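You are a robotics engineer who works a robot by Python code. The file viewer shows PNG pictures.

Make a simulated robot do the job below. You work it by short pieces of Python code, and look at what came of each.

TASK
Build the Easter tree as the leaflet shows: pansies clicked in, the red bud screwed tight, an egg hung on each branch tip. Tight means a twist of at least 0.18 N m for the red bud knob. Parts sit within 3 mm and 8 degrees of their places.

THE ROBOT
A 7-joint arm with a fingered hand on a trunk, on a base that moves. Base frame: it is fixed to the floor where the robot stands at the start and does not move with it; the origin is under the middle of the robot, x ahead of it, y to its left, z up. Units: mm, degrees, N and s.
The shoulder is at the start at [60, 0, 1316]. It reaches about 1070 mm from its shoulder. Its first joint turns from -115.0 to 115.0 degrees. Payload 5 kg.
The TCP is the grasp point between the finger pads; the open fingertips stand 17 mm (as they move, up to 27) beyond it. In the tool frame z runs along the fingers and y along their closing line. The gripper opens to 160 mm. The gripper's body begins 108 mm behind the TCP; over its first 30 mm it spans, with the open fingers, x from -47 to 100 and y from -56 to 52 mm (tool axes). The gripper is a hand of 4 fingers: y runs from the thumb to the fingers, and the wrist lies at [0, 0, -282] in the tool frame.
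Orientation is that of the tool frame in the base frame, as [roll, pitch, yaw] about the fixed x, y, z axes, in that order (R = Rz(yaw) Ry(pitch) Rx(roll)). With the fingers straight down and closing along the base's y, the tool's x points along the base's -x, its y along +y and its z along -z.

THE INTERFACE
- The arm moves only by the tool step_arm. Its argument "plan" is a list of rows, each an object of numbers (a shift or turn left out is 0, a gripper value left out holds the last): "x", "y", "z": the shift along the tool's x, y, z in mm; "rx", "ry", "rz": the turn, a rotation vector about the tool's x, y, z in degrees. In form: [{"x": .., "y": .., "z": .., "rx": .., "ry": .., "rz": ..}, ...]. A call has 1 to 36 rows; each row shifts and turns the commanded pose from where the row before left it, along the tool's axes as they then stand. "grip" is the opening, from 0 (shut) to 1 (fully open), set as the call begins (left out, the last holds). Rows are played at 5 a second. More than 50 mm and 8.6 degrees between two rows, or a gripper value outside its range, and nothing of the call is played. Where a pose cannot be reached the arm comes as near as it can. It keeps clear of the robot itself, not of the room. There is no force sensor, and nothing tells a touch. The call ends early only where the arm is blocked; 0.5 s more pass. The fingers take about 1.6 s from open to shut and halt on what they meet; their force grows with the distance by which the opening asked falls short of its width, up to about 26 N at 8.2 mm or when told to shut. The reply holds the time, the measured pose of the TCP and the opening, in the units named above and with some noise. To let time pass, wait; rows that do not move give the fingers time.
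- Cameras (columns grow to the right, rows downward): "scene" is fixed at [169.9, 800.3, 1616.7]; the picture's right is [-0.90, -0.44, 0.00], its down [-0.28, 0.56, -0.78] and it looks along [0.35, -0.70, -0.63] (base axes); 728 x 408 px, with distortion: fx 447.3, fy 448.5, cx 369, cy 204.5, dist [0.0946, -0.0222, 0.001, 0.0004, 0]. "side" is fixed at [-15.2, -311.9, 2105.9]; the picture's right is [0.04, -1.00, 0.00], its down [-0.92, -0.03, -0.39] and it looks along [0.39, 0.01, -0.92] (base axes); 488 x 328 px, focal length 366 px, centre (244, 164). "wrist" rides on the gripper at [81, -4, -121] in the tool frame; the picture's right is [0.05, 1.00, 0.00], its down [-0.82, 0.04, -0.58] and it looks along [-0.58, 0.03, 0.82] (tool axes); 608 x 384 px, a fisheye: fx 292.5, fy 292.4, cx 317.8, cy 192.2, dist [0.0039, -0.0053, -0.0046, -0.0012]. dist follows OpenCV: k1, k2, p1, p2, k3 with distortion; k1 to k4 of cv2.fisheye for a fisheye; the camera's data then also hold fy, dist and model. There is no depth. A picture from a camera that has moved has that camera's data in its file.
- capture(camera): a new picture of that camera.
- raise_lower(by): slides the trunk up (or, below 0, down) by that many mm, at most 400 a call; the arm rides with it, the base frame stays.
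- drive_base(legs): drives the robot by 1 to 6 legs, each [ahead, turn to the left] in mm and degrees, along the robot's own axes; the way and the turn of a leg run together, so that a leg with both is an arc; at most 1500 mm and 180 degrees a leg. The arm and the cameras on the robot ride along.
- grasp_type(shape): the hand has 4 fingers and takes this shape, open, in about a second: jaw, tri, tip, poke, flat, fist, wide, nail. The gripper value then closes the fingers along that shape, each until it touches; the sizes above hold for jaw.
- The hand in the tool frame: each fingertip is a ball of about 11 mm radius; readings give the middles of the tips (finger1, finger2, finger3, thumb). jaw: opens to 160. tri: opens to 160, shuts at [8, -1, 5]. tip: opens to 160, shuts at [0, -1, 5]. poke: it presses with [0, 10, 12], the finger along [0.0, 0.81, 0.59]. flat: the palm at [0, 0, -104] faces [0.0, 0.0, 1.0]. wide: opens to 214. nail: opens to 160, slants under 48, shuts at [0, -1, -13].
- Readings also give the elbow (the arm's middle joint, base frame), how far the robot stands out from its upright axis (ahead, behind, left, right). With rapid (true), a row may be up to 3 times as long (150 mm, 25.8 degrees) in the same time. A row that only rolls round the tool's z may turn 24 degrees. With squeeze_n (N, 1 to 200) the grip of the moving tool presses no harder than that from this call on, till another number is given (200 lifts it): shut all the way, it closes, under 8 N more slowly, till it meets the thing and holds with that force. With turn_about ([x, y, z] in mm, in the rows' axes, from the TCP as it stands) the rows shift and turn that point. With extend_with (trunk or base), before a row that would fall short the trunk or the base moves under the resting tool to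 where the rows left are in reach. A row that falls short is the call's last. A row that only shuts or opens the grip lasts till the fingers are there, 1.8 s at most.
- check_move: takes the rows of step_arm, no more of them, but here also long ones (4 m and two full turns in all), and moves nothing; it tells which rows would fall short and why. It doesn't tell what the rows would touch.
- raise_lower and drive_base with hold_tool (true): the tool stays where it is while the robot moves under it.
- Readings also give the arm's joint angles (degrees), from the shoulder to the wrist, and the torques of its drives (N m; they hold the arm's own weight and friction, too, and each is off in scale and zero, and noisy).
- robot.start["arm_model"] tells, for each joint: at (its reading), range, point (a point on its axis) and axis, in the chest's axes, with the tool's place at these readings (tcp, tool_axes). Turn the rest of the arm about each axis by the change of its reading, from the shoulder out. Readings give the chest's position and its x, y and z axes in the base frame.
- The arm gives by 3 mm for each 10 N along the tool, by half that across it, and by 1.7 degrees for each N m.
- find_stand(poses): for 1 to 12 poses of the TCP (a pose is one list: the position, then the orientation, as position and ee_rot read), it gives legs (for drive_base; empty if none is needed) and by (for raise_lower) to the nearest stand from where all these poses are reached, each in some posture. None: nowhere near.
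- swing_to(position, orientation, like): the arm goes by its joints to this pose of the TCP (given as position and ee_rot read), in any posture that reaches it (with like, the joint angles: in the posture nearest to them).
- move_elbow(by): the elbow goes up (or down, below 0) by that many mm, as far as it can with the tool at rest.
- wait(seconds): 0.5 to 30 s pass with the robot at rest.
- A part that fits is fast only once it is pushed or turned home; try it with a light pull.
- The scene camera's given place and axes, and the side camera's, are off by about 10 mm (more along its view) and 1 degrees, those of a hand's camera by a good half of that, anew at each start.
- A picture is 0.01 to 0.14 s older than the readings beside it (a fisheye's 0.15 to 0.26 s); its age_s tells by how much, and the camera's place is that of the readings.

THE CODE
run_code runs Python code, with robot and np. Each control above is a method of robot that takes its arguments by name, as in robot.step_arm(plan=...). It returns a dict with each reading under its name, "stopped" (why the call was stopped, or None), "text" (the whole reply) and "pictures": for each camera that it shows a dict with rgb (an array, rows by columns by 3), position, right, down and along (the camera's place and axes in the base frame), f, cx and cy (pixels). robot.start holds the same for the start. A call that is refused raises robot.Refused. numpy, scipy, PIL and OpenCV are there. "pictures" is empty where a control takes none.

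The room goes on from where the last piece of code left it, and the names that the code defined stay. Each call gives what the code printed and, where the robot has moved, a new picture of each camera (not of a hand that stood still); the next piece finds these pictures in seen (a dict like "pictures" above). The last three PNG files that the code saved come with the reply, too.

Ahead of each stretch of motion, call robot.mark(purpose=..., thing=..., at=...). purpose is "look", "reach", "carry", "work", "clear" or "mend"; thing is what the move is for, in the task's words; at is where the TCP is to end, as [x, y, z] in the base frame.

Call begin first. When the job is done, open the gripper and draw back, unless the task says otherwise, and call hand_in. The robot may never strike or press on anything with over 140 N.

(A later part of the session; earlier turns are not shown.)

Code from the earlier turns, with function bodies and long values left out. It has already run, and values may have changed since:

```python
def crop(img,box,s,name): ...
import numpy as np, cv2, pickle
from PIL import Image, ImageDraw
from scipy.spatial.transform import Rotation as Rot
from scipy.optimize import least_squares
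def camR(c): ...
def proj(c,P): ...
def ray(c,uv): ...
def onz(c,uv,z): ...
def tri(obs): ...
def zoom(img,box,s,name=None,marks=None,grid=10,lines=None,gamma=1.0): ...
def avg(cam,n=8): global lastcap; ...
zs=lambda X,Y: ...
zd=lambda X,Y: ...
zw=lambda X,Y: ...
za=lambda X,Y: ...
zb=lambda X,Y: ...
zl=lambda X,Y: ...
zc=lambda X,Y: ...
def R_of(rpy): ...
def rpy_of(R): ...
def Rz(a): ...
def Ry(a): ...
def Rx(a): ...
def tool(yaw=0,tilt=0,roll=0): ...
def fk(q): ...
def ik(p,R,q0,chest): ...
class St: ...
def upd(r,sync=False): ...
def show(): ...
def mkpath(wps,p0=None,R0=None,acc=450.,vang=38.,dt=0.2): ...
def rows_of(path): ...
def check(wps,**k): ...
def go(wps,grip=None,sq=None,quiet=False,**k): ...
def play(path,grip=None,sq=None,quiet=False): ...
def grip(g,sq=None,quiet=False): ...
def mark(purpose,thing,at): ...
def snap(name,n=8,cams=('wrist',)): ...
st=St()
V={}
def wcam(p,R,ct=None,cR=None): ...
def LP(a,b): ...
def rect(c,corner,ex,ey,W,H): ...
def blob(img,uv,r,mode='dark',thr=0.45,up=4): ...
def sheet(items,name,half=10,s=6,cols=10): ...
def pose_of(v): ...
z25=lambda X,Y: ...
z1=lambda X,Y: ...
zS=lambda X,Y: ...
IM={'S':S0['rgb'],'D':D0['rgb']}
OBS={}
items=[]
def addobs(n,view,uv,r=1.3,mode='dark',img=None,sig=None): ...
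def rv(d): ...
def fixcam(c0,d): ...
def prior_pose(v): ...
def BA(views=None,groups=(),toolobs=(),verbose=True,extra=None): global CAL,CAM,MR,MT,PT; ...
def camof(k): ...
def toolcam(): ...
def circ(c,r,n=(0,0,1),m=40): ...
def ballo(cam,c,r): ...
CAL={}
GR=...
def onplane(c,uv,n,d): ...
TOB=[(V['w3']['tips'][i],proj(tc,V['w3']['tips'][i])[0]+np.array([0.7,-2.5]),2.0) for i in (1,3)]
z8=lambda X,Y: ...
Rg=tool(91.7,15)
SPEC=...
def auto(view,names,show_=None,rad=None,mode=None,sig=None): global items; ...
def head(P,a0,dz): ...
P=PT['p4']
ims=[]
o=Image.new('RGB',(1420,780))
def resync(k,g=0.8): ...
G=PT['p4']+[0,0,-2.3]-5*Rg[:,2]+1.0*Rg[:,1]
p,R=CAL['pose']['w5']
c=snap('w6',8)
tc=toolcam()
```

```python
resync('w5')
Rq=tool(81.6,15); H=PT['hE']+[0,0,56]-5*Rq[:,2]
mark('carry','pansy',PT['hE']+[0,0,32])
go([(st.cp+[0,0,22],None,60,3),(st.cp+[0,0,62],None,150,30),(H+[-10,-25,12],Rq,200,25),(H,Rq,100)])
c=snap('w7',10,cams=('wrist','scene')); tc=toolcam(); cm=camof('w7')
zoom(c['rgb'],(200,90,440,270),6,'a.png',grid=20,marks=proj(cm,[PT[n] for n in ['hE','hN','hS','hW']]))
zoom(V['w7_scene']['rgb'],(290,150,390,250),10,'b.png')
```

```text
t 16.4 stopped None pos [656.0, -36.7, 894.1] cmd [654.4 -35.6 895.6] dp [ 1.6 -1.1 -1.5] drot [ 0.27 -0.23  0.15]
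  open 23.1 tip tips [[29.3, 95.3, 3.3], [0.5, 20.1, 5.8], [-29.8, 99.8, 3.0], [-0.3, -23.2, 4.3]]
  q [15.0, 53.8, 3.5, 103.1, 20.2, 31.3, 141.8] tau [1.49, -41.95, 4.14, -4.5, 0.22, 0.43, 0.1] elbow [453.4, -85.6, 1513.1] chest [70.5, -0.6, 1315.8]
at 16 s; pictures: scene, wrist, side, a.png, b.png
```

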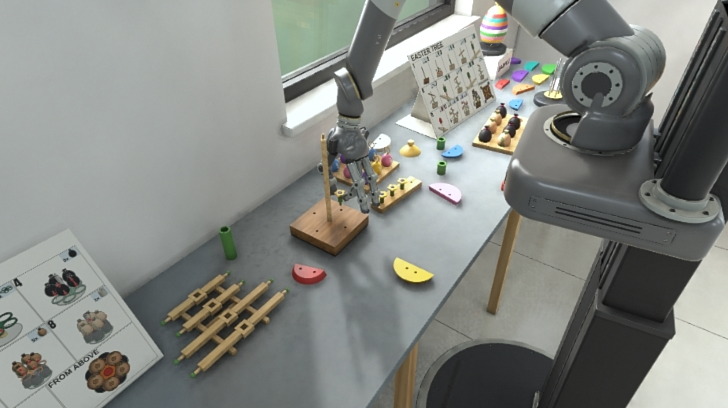

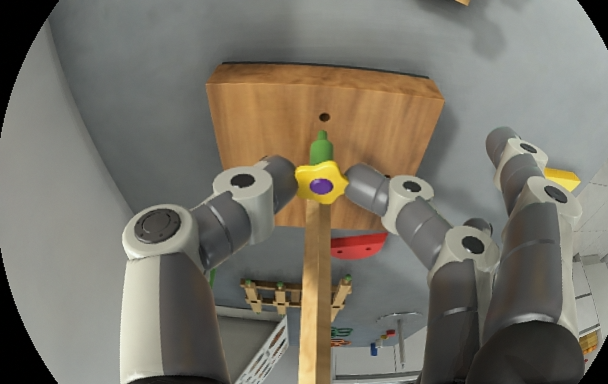

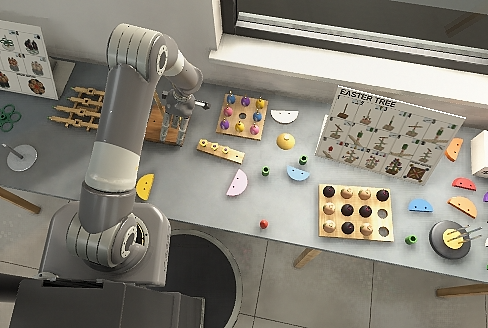

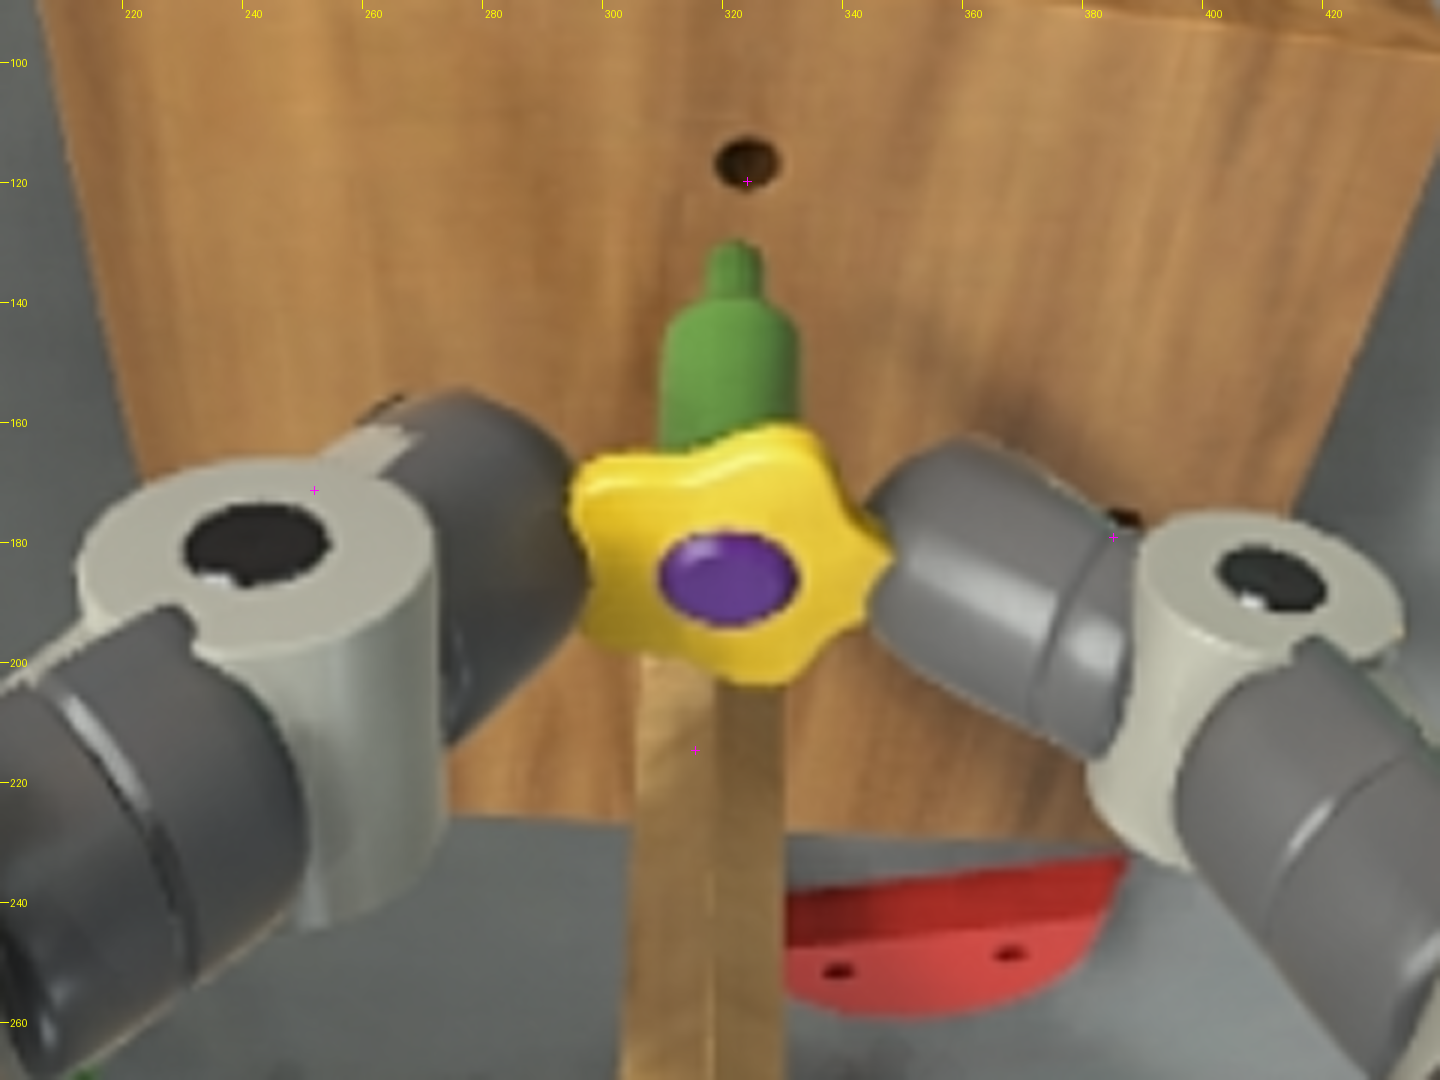

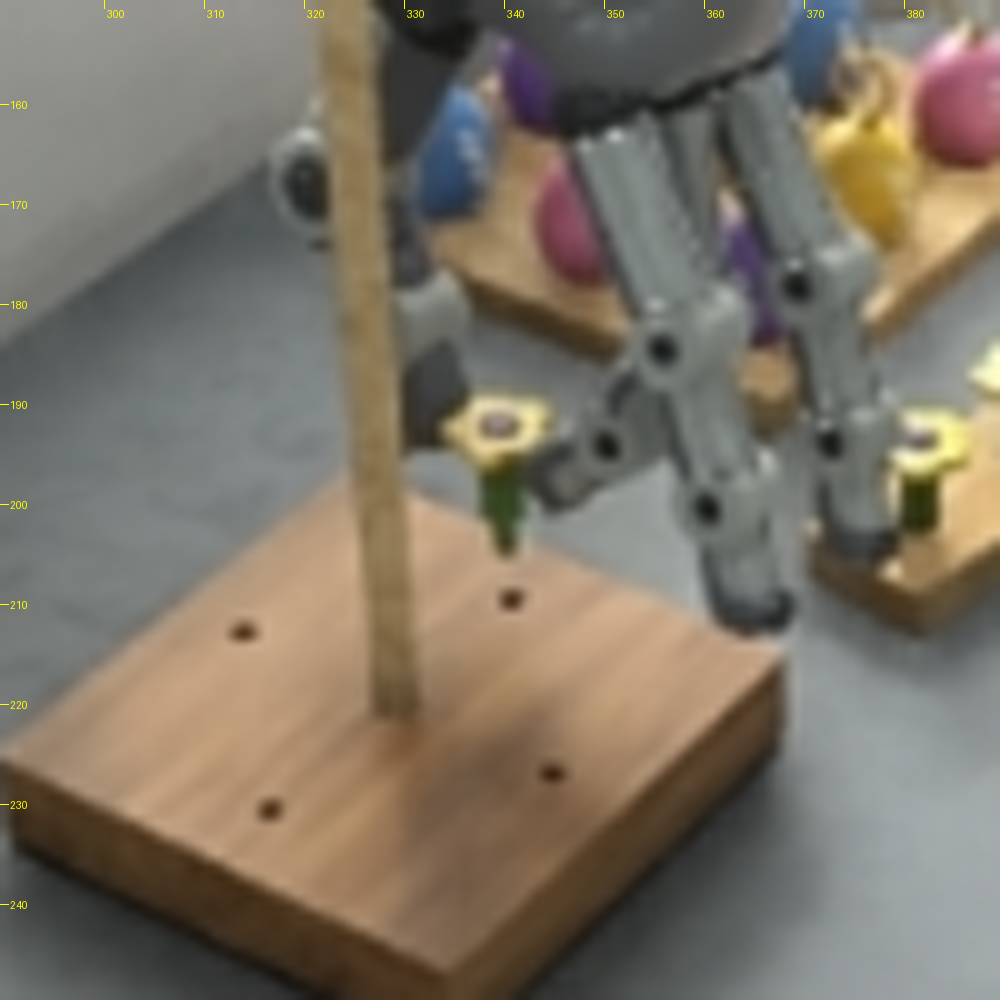

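```python
lib6 = r'''
def contour(img,box,score,thr=None,up=4,minlen=20,step=3,blur=0.0):
    x0,y0,x1,y1=[int(round(b)) for b in box]; x0=max(x0,0); y0=max(y0,0)
    sub=img[y0:y1,x0:x1].astype(np.float32); s=score(sub[...,0],sub[...,1],sub[...,2]).astype(np.float32)
    if blur: s=cv2.GaussianBlur(s,(0,0),blur)
    big=cv2.resize(s,None,fx=up,fy=up,interpolation=cv2.INTER_LINEAR)
    if thr is None: thr=0.5*(np.percentile(big,5)+np.percentile(big,95))
    cs,_=cv2.findContours((big>thr).astype(np.uint8),cv2.RETR_LIST,cv2.CHAIN_APPROX_NONE); out=[]
    gy,gx=np.gradient(big)
    for c in cs:
        c=c[::step,0,:]
        if len(c)*step<minlen: continue
        k=(c[:,0]>0)&(c[:,1]>0)&(c[:,0]<big.shape[1]-1)&(c[:,1]<big.shape[0]-1); c=c[k]
        g=np.c_[gx[c[:,1],c[:,0]],gy[c[:,1],c[:,0]]]; d=np.clip((thr-big[c[:,1],c[:,0]])/np.maximum((g**2).sum(1),1e-9),-1e9,0)[:,None]*g
        d=np.clip(d,-1,1); out.append((c+d+.5)/up-.5+[x0,y0])
    return np.concatenate(out) if out else np.zeros((0,2))
def rays(c,U): return np.array([ray(c,u) for u in U])
def silres(o,D,sdf,center,half=40,n=161):
    t=(D@(np.array(center)-o))[:,None]+np.linspace(-half,half,n)[None]
    P=o+D[:,None,:]*t[...,None]
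    return sdf(P.reshape(-1,3)).reshape(len(D),n).min(1)
def sd_cyl(r,h,R,h0,h1):
    a=r-R; b=np.maximum(h0-h,h-h1)
    return np.minimum(np.maximum(a,b),0)+np.hypot(np.maximum(a,0),np.maximum(b,0))
def rh(P,p,a):
    Q=P-p; h=Q@a; return np.sqrt(np.maximum((Q*Q).sum(1)-h*h,0)),h
def axis_of(ax,ay):
    a=np.array([np.tan(np.radians(ax)),np.tan(np.radians(ay)),1.]); return a/np.linalg.norm(a)
GREEN=lambda R,G,B:(G-R)/(G+R+20)
def fitpansy(k,PP,free=False,scene=True,name=None,p0=None):
    c=camof(k); img=V[k]['rgb']; p,R=CAL['pose'][k] if k in CAL['pose'] else prior_pose(V[k])
    p0=p+5*R[:,2]+[0,0,2.3] if p0 is None else p0
    uv=blob(img,proj(c,p0)[0],10.5,'purple')
    U=contour(img,(uv[0]-22,uv[1]-64,uv[0]+22,uv[1]-27),GREEN)
    D=rays(c,U); o=c['position']
    us=blob(V[k+'_scene']['rgb'],proj(CAM['S'],p0)[0],1.8,'purple') if scene else None
    def mk(x):
        q=x[5:] if free else PP; a=axis_of(x[3],x[4])
        def f(P):
            r,h=rh(P,x[:3],a); return np.minimum(sd_cyl(r,h,q[0],-q[1],-3),sd_cyl(r,h,q[2]-.8,-q[3]+.8,-3)-.8)
        return f,a,q
    def res(x):
        f,a,q=mk(x); r=[silres(o,D,f,x[:3]-25*a,30,121)/0.4,(proj(c,x[:3])[0]-uv)/0.2,(x[:3]-p0)/1.5,x[3:5]/5]
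        if us is not None: r.append((proj(CAM['S'],x[:3])[0]-us)/0.2)
        if free: r.append((x[6:7]-PP[1])/0.05)
        return np.concatenate(r)
    s=least_squares(res,np.r_[p0,0,0,PP if free else []],loss='soft_l1',f_scale=1.5,diff_step=None,x_scale=1.0); x=s.x; f,a,q=mk(x)
    tip=x[:3]-q[3]*a
    print(k,'head',x[:3].round(2),'tilt',x[3:5].round(1),'tip',tip.round(2),'head in tool',(R.T@(x[:3]-p)).round(2),'rms',np.sqrt(np.mean(s.fun[:len(D)]**2)).round(2),'q',np.round(q,2),'scene res',None if us is None else (proj(CAM['S'],x[:3])[0]-us).round(2))
    if name: zoom(img,(uv[0]-45,uv[1]-85,uv[0]+45,uv[1]+25),9,name,lines=[proj(c,circ(x[:3]-q[1]*a,q[0],a)),proj(c,circ(tip,q[2],a))]+[[u,u+.15] for u in U],marks=[uv])
    return x[:3],a,tip,q
'''
open('lib6.py','w').write(lib6); exec(lib6)
del OBS['p4']['w5']; 
auto('w5',['p4'],mode='purple'); 
auto('w7',['hE','rd1','rd2'],'b.png')
BA(groups=GR,toolobs=TOB,verbose=False)
print({n:PT[n].round(1) for n in ['hE','hS','hN','hW','top']}, 'true-cmd',(CAL['pose']['w7'][0]-st.cp).round(2))
PP=[6.2,29.3,2.8,41]
_=fitpansy('w5',PP,scene=False,p0=PT['p4'])
hd,ax,tip,q=fitpansy('w7',PP,free=True,name='a.png')
print('tip - hole',(tip-PT['hE']).round(2))
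```

```text
cost 32.4 n 182 mount [  80.52   -6.41 -120.78] [ 0.34  0.55 -0.62] sd [0.55 0.64 0.98 0.08 0.07 0.08]
{'hE': array([654.3, -36.1, 835.2]), 'hS': array([610.4,  23.7, 835.2]), 'hN': array([713.7,   8.4, 835.3]), 'hW': array([669.7,  67.8, 835.2]), 'top': array([ 662.3,   14.3, 1093.1])} true-cmd [ 0.43 -0.29 -0.26]
w5 head [ 537.57 -262.23  843.64] tilt [-1.3  2.1] tip [ 538.5  -263.7   802.67] head in tool [-1.89 -1.81  6.04] rms 1.85 q [ 6.2 29.3  2.8 41. ] scene res None
w7 head [655.79 -30.48 889.68] tilt [-0.   4.1] tip [655.81 -33.42 848.7 ] head in tool [-3.8  -0.17  6.89] rms 0.37 q [ 6.42 29.3   2.81 41.09] scene res [-2.98 -3.42]
tip - hole [ 1.48  2.66 13.45]
at 16 s; pictures: b.png, a.png
```

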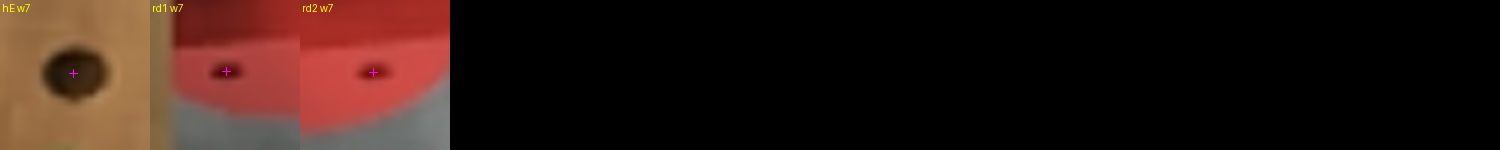

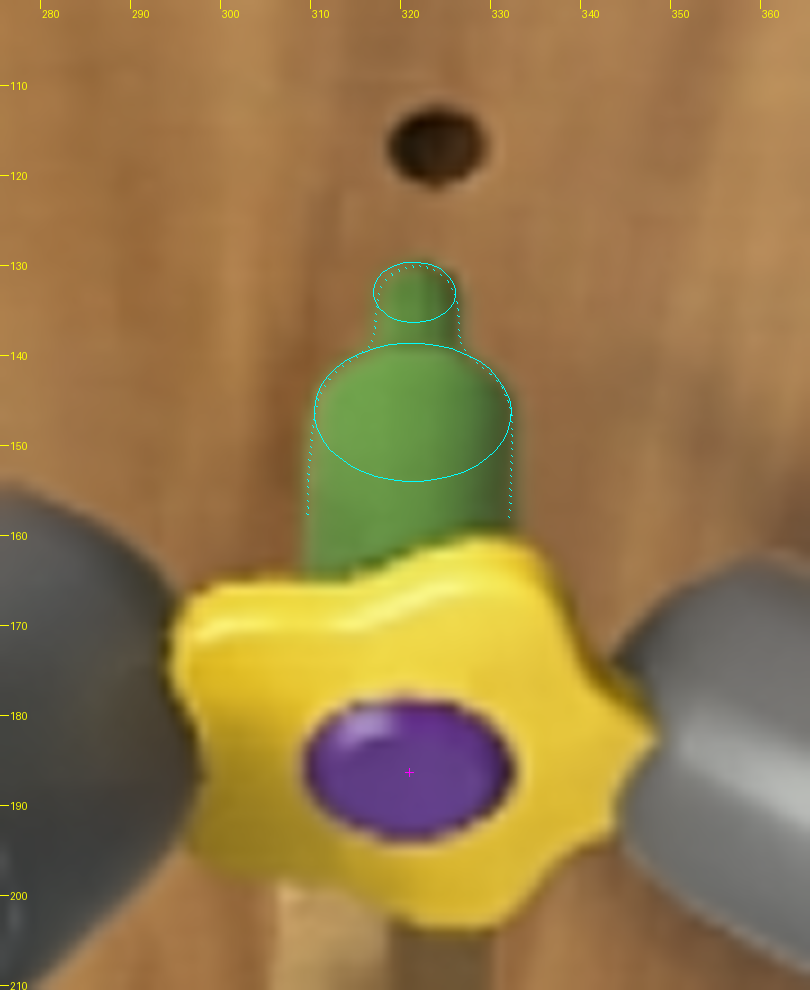

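```python
src=lib6.replace("def fitpansy(k,PP,free=False,scene=True,name=None,p0=None):","def fitpansy(k,PP,free=False,scene=True,name=None,p0=None,us0=None,pin=True):")
src=src.replace("us=blob(V[k+'_scene']['rgb'],proj(CAM['S'],p0)[0],1.8,'purple') if scene else None",
 "us=None\n    if scene:\n        im=V[k+'_scene']['rgb']; u0=proj(CAM['S'],p0)[0] if us0 is None else us0; im2=np.dstack([im[...,0]]*3).astype(np.float32); im2[...,1]=im[...,1]-np.minimum(im[...,0],im[...,2])*0.8-0.2*im[...,0]\n        us=blob(im2,u0,1.8,'purple'); print('scene uv',us.round(2),'pred',proj(CAM['S'],p0)[0].round(2))")
src=src.replace("return np.minimum(sd_cyl(r,h,q[0],-q[1],-3),sd_cyl(r,h,q[2]-.8,-q[3]+.8,-3)-.8)","return np.minimum(sd_cyl(r,h,q[0],-q[1],-3),sd_cyl(r,h,q[2]-.8,-q[3]+.8,-3)-.8+(0 if pin else 99))")
lib6=src; open('lib6.py','w').write(lib6); exec(lib6)
PP=[6.2,29.3,2.8,41]
_=fitpansy('w5',PP,scene=False,p0=PT['p4'],pin=False,free=True); print(PT['p4'])
_=fitpansy('w4',PP,scene=False,p0=PT['p4'],pin=False,free=True)
hd,ax,tip,q=fitpansy('w7',PP,free=True,name='a.png',us0=(339.4,192))
print('tip - hole',(tip-PT['hE']).round(2))
zoom(V['w7_scene']['rgb'],(325,183,355,215),28,'b.png',marks=proj(CAM['S'],[hd,tip,PT['hE']]))
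print(tri([(CAM['w7'],blob(V['w7']['rgb'],(320.8,186),10.5,'purple')),(CAM['S'],(339.4,192.0))]))
for v,o in OBS['p4'].items(): print(v,(proj(CAM[v],PT['p4'])[0]-o[0]).round(2))
for v,o in OBS['hE'].items(): print(v,(proj(CAM[v],PT['hE'])[0]-o[0]).round(2))
```

```text
w5 head [ 537.81 -265.87  846.91] tilt [-1.3  1.4] tip [ 538.72 -266.84  805.93] head in tool [ 0.77 -1.96  1.93] rms 0.37 q [ 5.76 29.3   2.8  41.  ] scene res None
[ 537.60211817 -265.73029187  846.79307339]
w4 head [ 537.38 -265.82  846.77] tilt [-1.6  1.4] tip [ 538.56 -266.82  805.8 ] head in tool [ 8.01 -0.22 28.19] rms 0.21 q [ 5.61 29.3   2.8  41.  ] scene res None
scene uv [339.36 191.9 ] pred [339.49 192.81]
w7 head [655.37 -35.84 894.43] tilt [-0.2  0.9] tip [655.49 -36.5  852.67] head in tool [ 0.12 -0.53  0.91] rms 0.33 q [ 6.21 29.31  2.71 41.76] scene res [0.22 0.14]
tip - hole [ 1.15 -0.41 17.43]
(array([655.47895418, -35.67079411, 894.46584678]), [array([-0.5,  0.3]), array([0.1, 0. ])])
S [0.05 0.04]
D [ 0.03 -0.16]
w0 [-0.15  0.07]
w1 [-0.   -0.11]
w3 [ 0.07 -0.01]
w4 [-0.41  0.11]
w5 [0.32 0.02]
S [ 0.22 -0.04]
D [0.07 0.01]
w3 [-0.12 -0.2 ]
w4 [0.09 0.03]
w7 [-0.03  0.13]
at 16 s; pictures: a.png, b.png
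```

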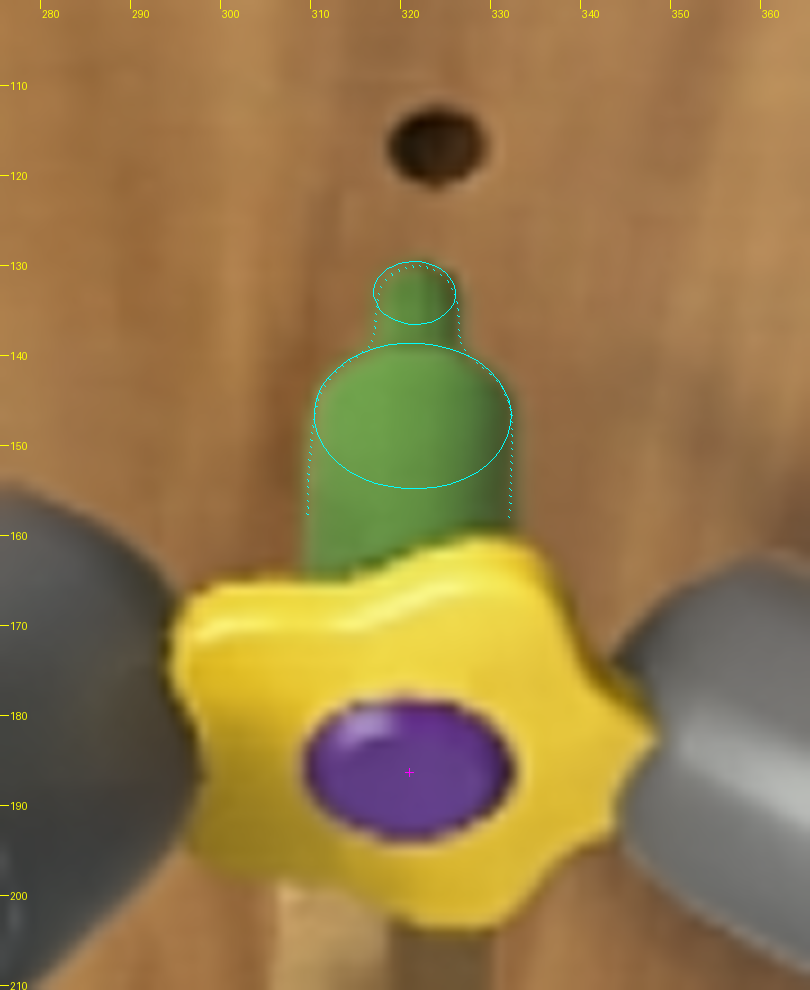

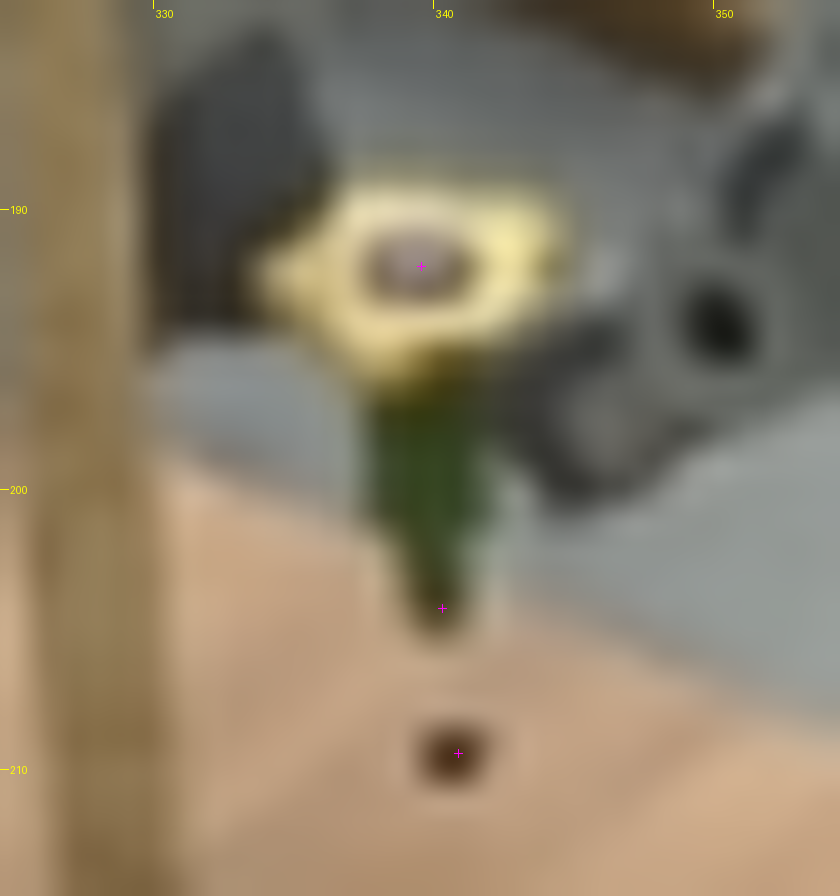

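```python
PP=[6.15,29.6,2.75,41.8]
d=PT['hE']+[0,0,4.5]-tip
go([(st.cp+d,None,40)])
c=snap('w8',10,cams=('wrist','scene'))
auto('w8',['hE','rd1','rd2'],'b.png'); BA(groups=GR,toolobs=TOB,verbose=False)
hd,ax,tip,q=fitpansy('w8',PP,name='a.png')
print('tip - hole',(tip-PT['hE']).round(2),'true-cmd',(CAL['pose']['w8'][0]-st.cp).round(2))
```

```text
t 17.4 stopped None pos [653.5, -35.0, 882.5] cmd [653.2 -35.2 882.7] dp [ 0.3  0.2 -0.2] drot [ 0.27 -0.23  0.15]
  open 23.1 tip tips [[29.3, 95.3, 3.3], [0.5, 20.1, 5.8], [-29.8, 99.8, 3.0], [-0.3, -23.2, 4.3]]
  q [15.3, 55.3, 3.8, 102.7, 20.9, 30.2, 141.4] tau [1.3, -41.45, 3.48, -4.45, 0.12, 0.55, 0.14] elbow [458.7, -84.3, 1503.3] chest [70.5, -0.5, 1315.8]
cost 35.2 n 188 mount [  80.33   -6.39 -120.79] [ 0.33  0.57 -0.63] sd [0.55 0.63 0.97 0.08 0.07 0.08]
scene uv [339.52 195.71] pred [339.62 196.73]
w8 head [654.45 -35.08 882.44] tilt [-0.   1.2] tip [654.48 -35.93 840.65] head in tool [ 0.09 -0.49  0.71] rms 0.35 q [ 6.15 29.6   2.75 41.8 ] scene res [0.19 0.18]
tip - hole [0.63 0.67 5.35] true-cmd [0.71 0.06 0.48]
at 17 s; pictures: scene, wrist, side, b.png, a.png
```

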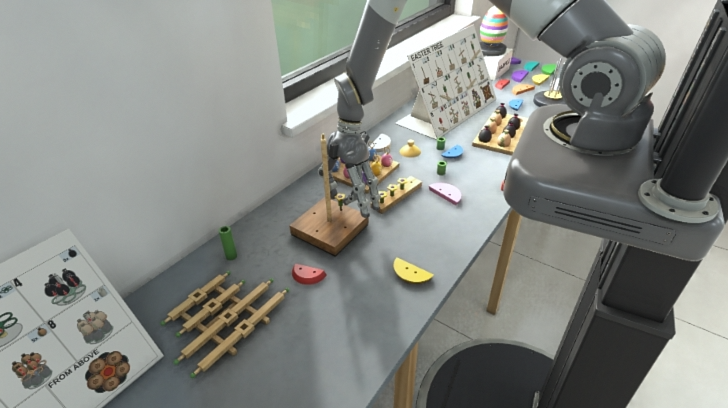

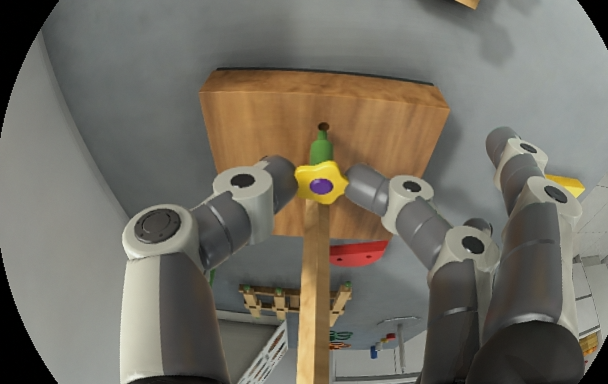

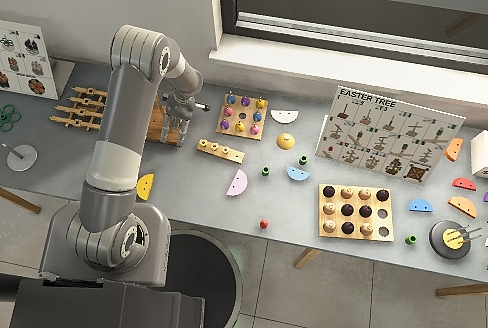

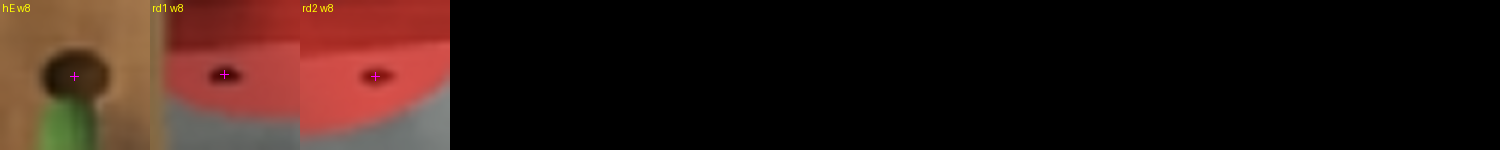

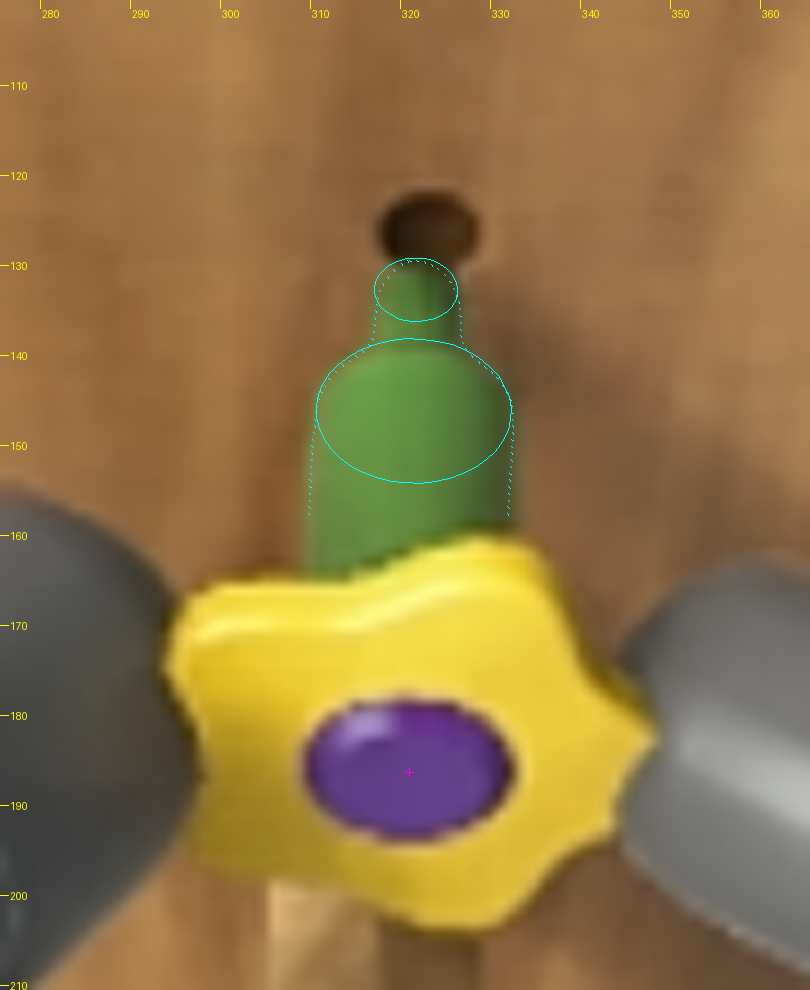

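```python
d=PT['hE']-tip
mark('work','pansy',st.cp+d+[0,0,-12.2])
go([(st.cp+d+[0,0,2.0],None,15,1),(st.cp+d+[0,-0.3,-10.5],None,15)])
c=snap('w9',10,cams=('wrist','scene'))
auto('w9',['rd1','rd2']); BA(groups=GR,toolobs=TOB,verbose=False)
hd,ax,tip,q=fitpansy('w9',PP,name='a.png',pin=False)
print('tip - hole',(tip-PT['hE']).round(2),'true-cmd',(CAL['pose']['w9'][0]-st.cp).round(2))
```

```text
t 18.9 stopped None pos [653.1, -36.5, 865.8] cmd [652.6 -36.1 866.8] dp [ 0.5 -0.4 -1. ] drot [ 0.27 -0.23  0.15]
  open 23.1 tip tips [[29.3, 95.3, 3.3], [0.5, 20.1, 5.8], [-29.8, 99.8, 3.0], [-0.3, -23.2, 4.3]]
  q [15.7, 57.4, 4.2, 101.8, 21.7, 28.8, 140.7] tau [2.07, -41.66, 3.78, -4.29, 0.16, 0.28, 0.08] elbow [465.2, -87.1, 1491.2] chest [70.4, -0.4, 1315.9]
cost 36.2 n 192 mount [  80.26   -6.39 -120.77] [ 0.33  0.58 -0.63] sd [0.55 0.63 0.97 0.08 0.07 0.07]
scene uv [340.43 200.4 ] pred [340.54 201.22]
w9 head [652.99 -36.45 866.18] tilt [-0.6  0.2] tip [653.42 -36.61 824.38] head in tool [-0.14 -0.33  1.05] rms 0.24 q [ 6.15 29.6   2.75 41.8 ] scene res [0.19 0.15]
tip - hole [ -0.26   0.06 -10.88] true-cmd [-0.01 -0.66  0.34]
at 19 s; pictures: scene, wrist, side, a.png
```

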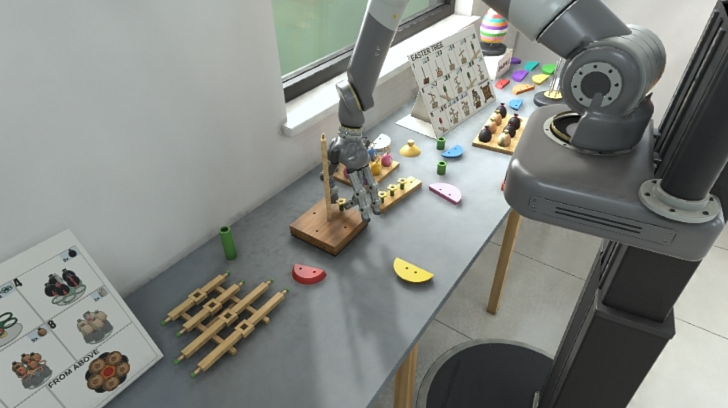

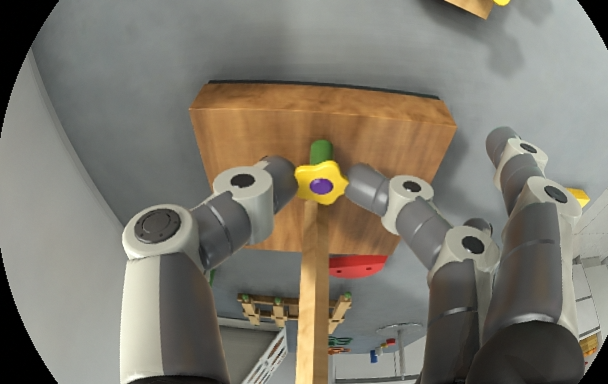

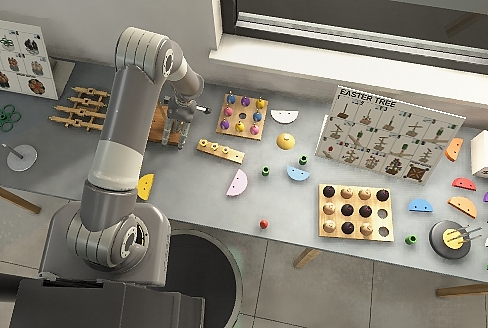

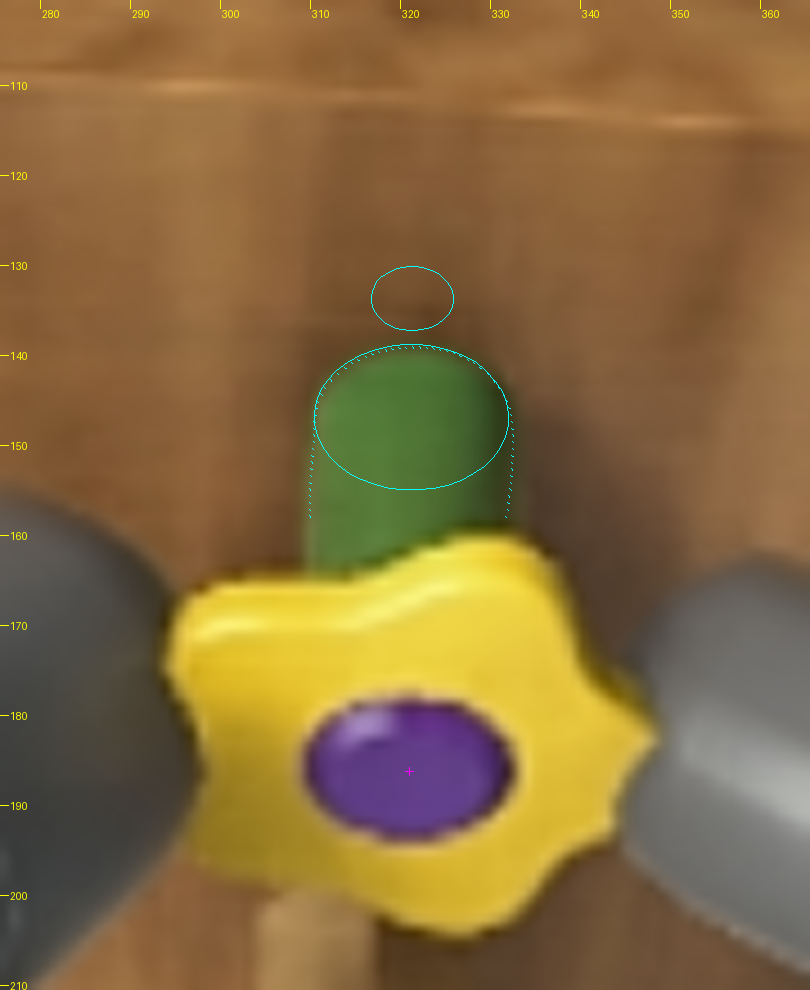

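```python
z9=st.cp.copy()
go([(st.cp+[0,0,-5.5],None,12)],sq=20)
c=snap('w10',10,cams=('wrist','scene'))
auto('w10',['rd1','rd2']); V['w10']['free']=False; BA(groups=GR,toolobs=TOB,verbose=False)
hd,ax,tip,q=fitpansy('w10',PP,name='a.png',pin=False)
print('tip - hole',(tip-PT['hE']).round(2),'true-cmd',(CAL['pose']['w10'][0]-st.cp).round(2))
def shift(k1,k2,box):
    a=V[k1]['rgb'].mean(2).astype(np.float32); b=V[k2]['rgb'].mean(2).astype(np.float32); x0,y0,x1,y1=[int(v) for v in box]
    M=np.array([[1,0,x0],[0,1,y0]],np.float32)
    r=cv2.matchTemplate(b[max(y0-20,0):y1+20,max(x0-20,0):x1+20],a[y0:y1,x0:x1],cv2.TM_CCOEFF_NORMED); j,i=np.unravel_index(r.argmax(),r.shape); M[0,2]=max(x0-20,0)+i; M[1,2]=max(y0-20,0)+j
    try: cc,M=cv2.findTransformECC(a[y0:y1,x0:x1],b,M,cv2.MOTION_TRANSLATION,(3,100,1e-5),None,1)
    except Exception as e: pass
    return (M[:,2]-[x0,y0]).round(2)
for b,n in [((185,70,235,125),'base corner L'),((425,90,465,140),'base corner R'),((305,172,337,198),'purple'),((305,134,337,156),'shoulder'),((228,172,258,190),'thumb disc'),((400,178,424,196),'finger disc')]: print(n,shift('w9','w10',b))
```

```text
t 20.0 stopped None pos [651.0, -35.6, 861.6] cmd [652.6 -36.1 861.3] dp [-1.6  0.5  0.3] drot [0.13 0.18 0.15]
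  open 18.2 tip tips [[29.3, 95.3, 3.3], [-0.4, 12.0, 3.2], [-30.0, 93.9, 3.8], [0.1, -17.3, 0.7]]
  q [15.2, 58.0, 3.8, 101.5, 21.7, 28.8, 141.0] tau [1.74, -43.85, 2.9, -5.76, 0.07, 0.09, 0.14] elbow [465.8, -87.9, 1486.8] chest [70.3, -0.2, 1315.8]
cost 43.2 n 196 mount [  80.14   -6.46 -120.67] [ 0.32  0.58 -0.66] sd [0.54 0.63 0.97 0.08 0.07 0.07]
scene uv [343.95 204.94] pred [340.41 203.15]
w10 head [652.63 -30.01 859.45] tilt [-0.1  4.6] tip [652.68 -33.33 817.78] head in tool [-4.83  0.38  3.29] rms 0.45 q [ 6.15 29.6   2.75 41.8 ] scene res [-4.38 -1.12]
tip - hole [ -0.64   3.27 -17.46] true-cmd [-0.39  0.62  0.05]
base corner L [-2.67  4.  ]
base corner R [3.55 4.22]
purple [0.93 5.37]
shoulder [0.78 3.69]
thumb disc [1.28 0.51]
finger disc [-3.09 -0.36]
at 20 s; pictures: scene, wrist, side, a.png
```

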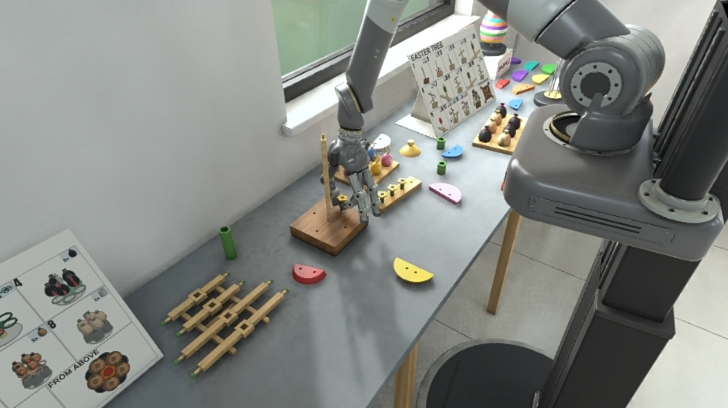

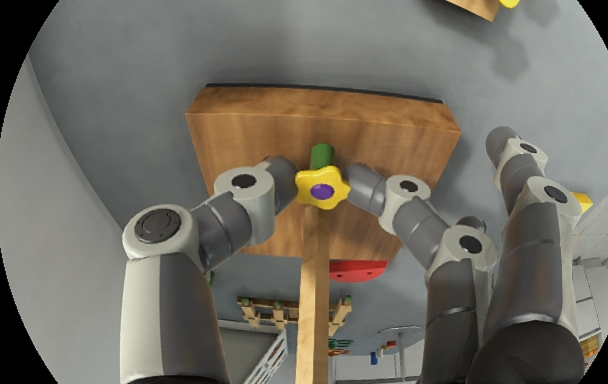

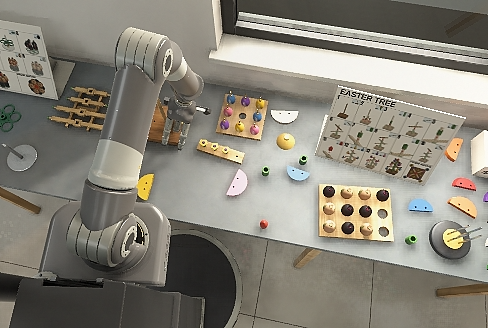

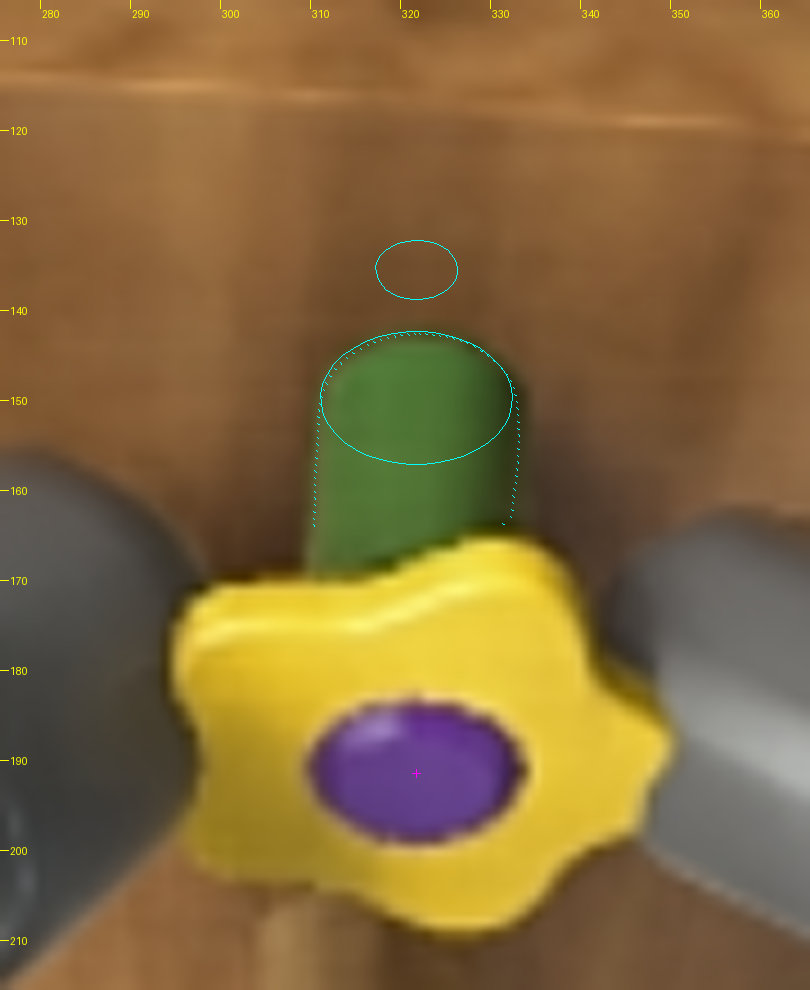

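```python
def head_on_axis(k,hole,r=10.5):
    c=camof(k); uv=blob(V[k]['rgb'],proj(c,PT[hole]+[0,0,30])[0],r,'purple'); d=ray(c,uv); o=c['position']
    t=((PT[hole]-o)[:2]@d[:2])/(d[:2]@d[:2]); X=o+t*d; return X-PT[hole],uv
for k in ('w9','w10'):
    print(k,head_on_axis(k,'hE'))
    c=camof(k); U=contour(V[k]['rgb'],(316,130,326,152),GREEN); u=U[np.argmin(U[:,1])]; u[0]=321.3
    d=ray(c,u); o=c['position']; hd2=PT['hE'][:2]-6.15*d[:2]/np.linalg.norm(d[:2]); t=((hd2-o[:2])@d[:2])/(d[:2]@d[:2]); print('  shoulder z',(o+t*d-PT['hE']).round(2))
print((CAL['pose']['w10'][0]-CAL['pose']['w9'][0]).round(2))
o=Image.new('RGB',(1500,800))
for i,k in enumerate(('w9','w10')): o.paste(zoom(V[k+'_scene']['rgb'],(325,185,355,217),25,marks=proj(CAM['S'],[PT['hE']+[0,0,29.6],PT['hE']])),(750*i,0))
o.save('b.png')
for e in st.log[-7:]: print(e['time'],e['joint torques'])
```

```text
w9 (array([-0.75569186,  0.06798376, 31.06122548]), array([321.08155899, 186.29323958]))
  shoulder z [-0.9  -6.09  1.72]
w10 (array([-1.24316052,  0.10356227, 29.77695084]), array([321.79067973, 191.54305803]))
  shoulder z [-1.19 -6.07  0.37]
[ 0.01  1.28 -5.8 ]
10.7 [1.62, -41.99, 2.65, -4.28, 0.14, 0.65, 0.17]
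11.8 [1.7, -42.31, 2.53, -3.99, -0.02, 0.65, 0.16]
13.5 [1.73, -41.71, 3.27, -4.09, 0.03, 0.56, 0.09]
16.4 [1.49, -41.95, 4.14, -4.5, 0.22, 0.43, 0.1]
17.4 [1.3, -41.45, 3.48, -4.45, 0.12, 0.55, 0.14]
18.9 [2.07, -41.66, 3.78, -4.29, 0.16, 0.28, 0.08]
20.0 [1.74, -43.85, 2.9, -5.76, 0.07, 0.09, 0.14]
at 20 s; pictures: b.png
```

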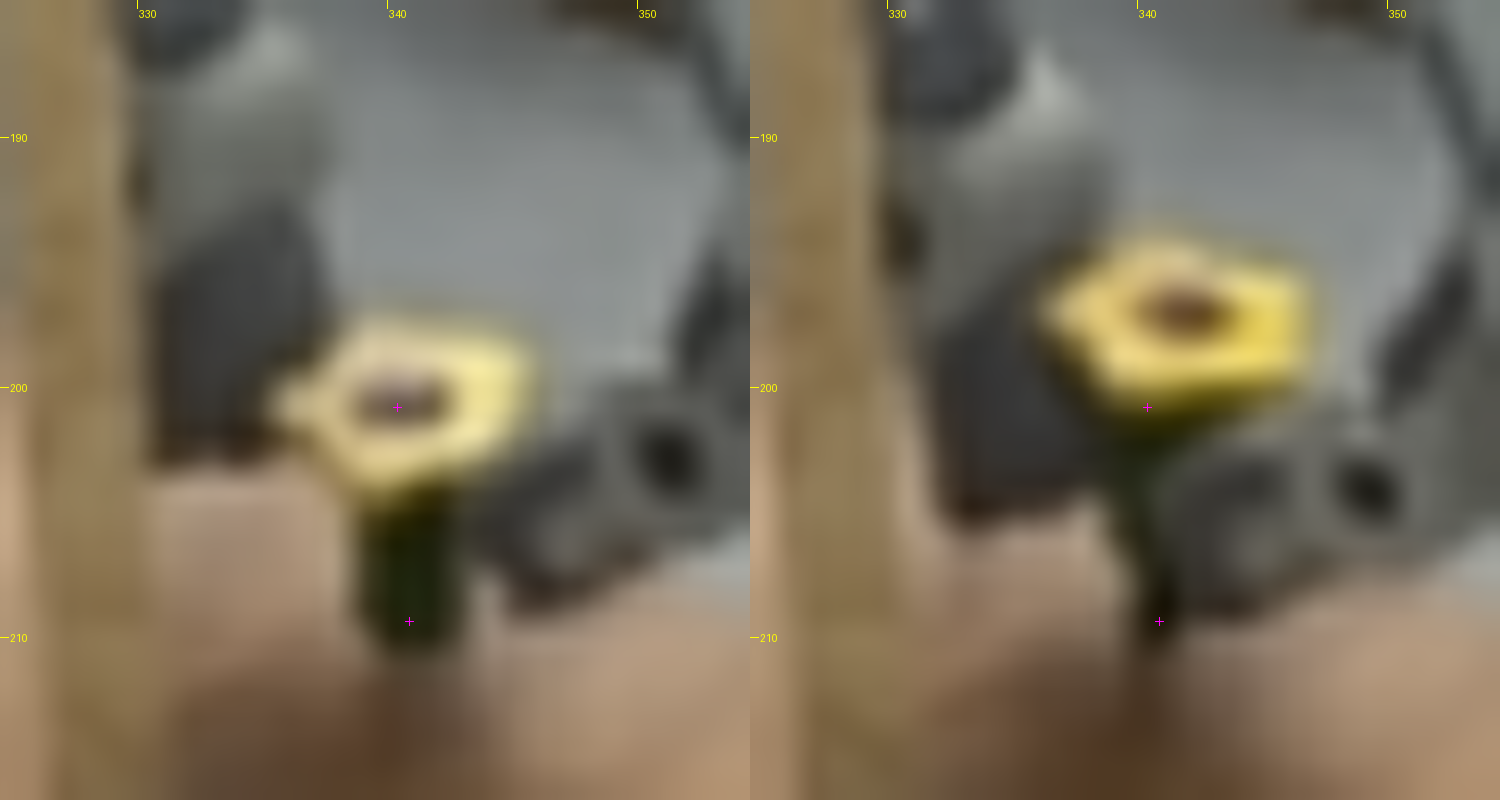

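```python
c=snap('w11',8,cams=('wrist','scene','side')); print(c['std'],V['w10']['std'],V['w9']['std'],c['age_s'])
tc=toolcam()
zoom(c['rgb'],(220,100,430,250),7,'a.png',grid=20,marks=proj(CAM['w10'],[PT['hE']]))
zoom(V['w11_scene']['rgb'],(320,180,365,220),25,'b.png',marks=proj(CAM['S'],[PT['hE']+[0,0,29.6],PT['hE']]))
```

```text
6.526514 4.126417 4.7690988 0.214
at 20 s; pictures: a.png, b.png
```

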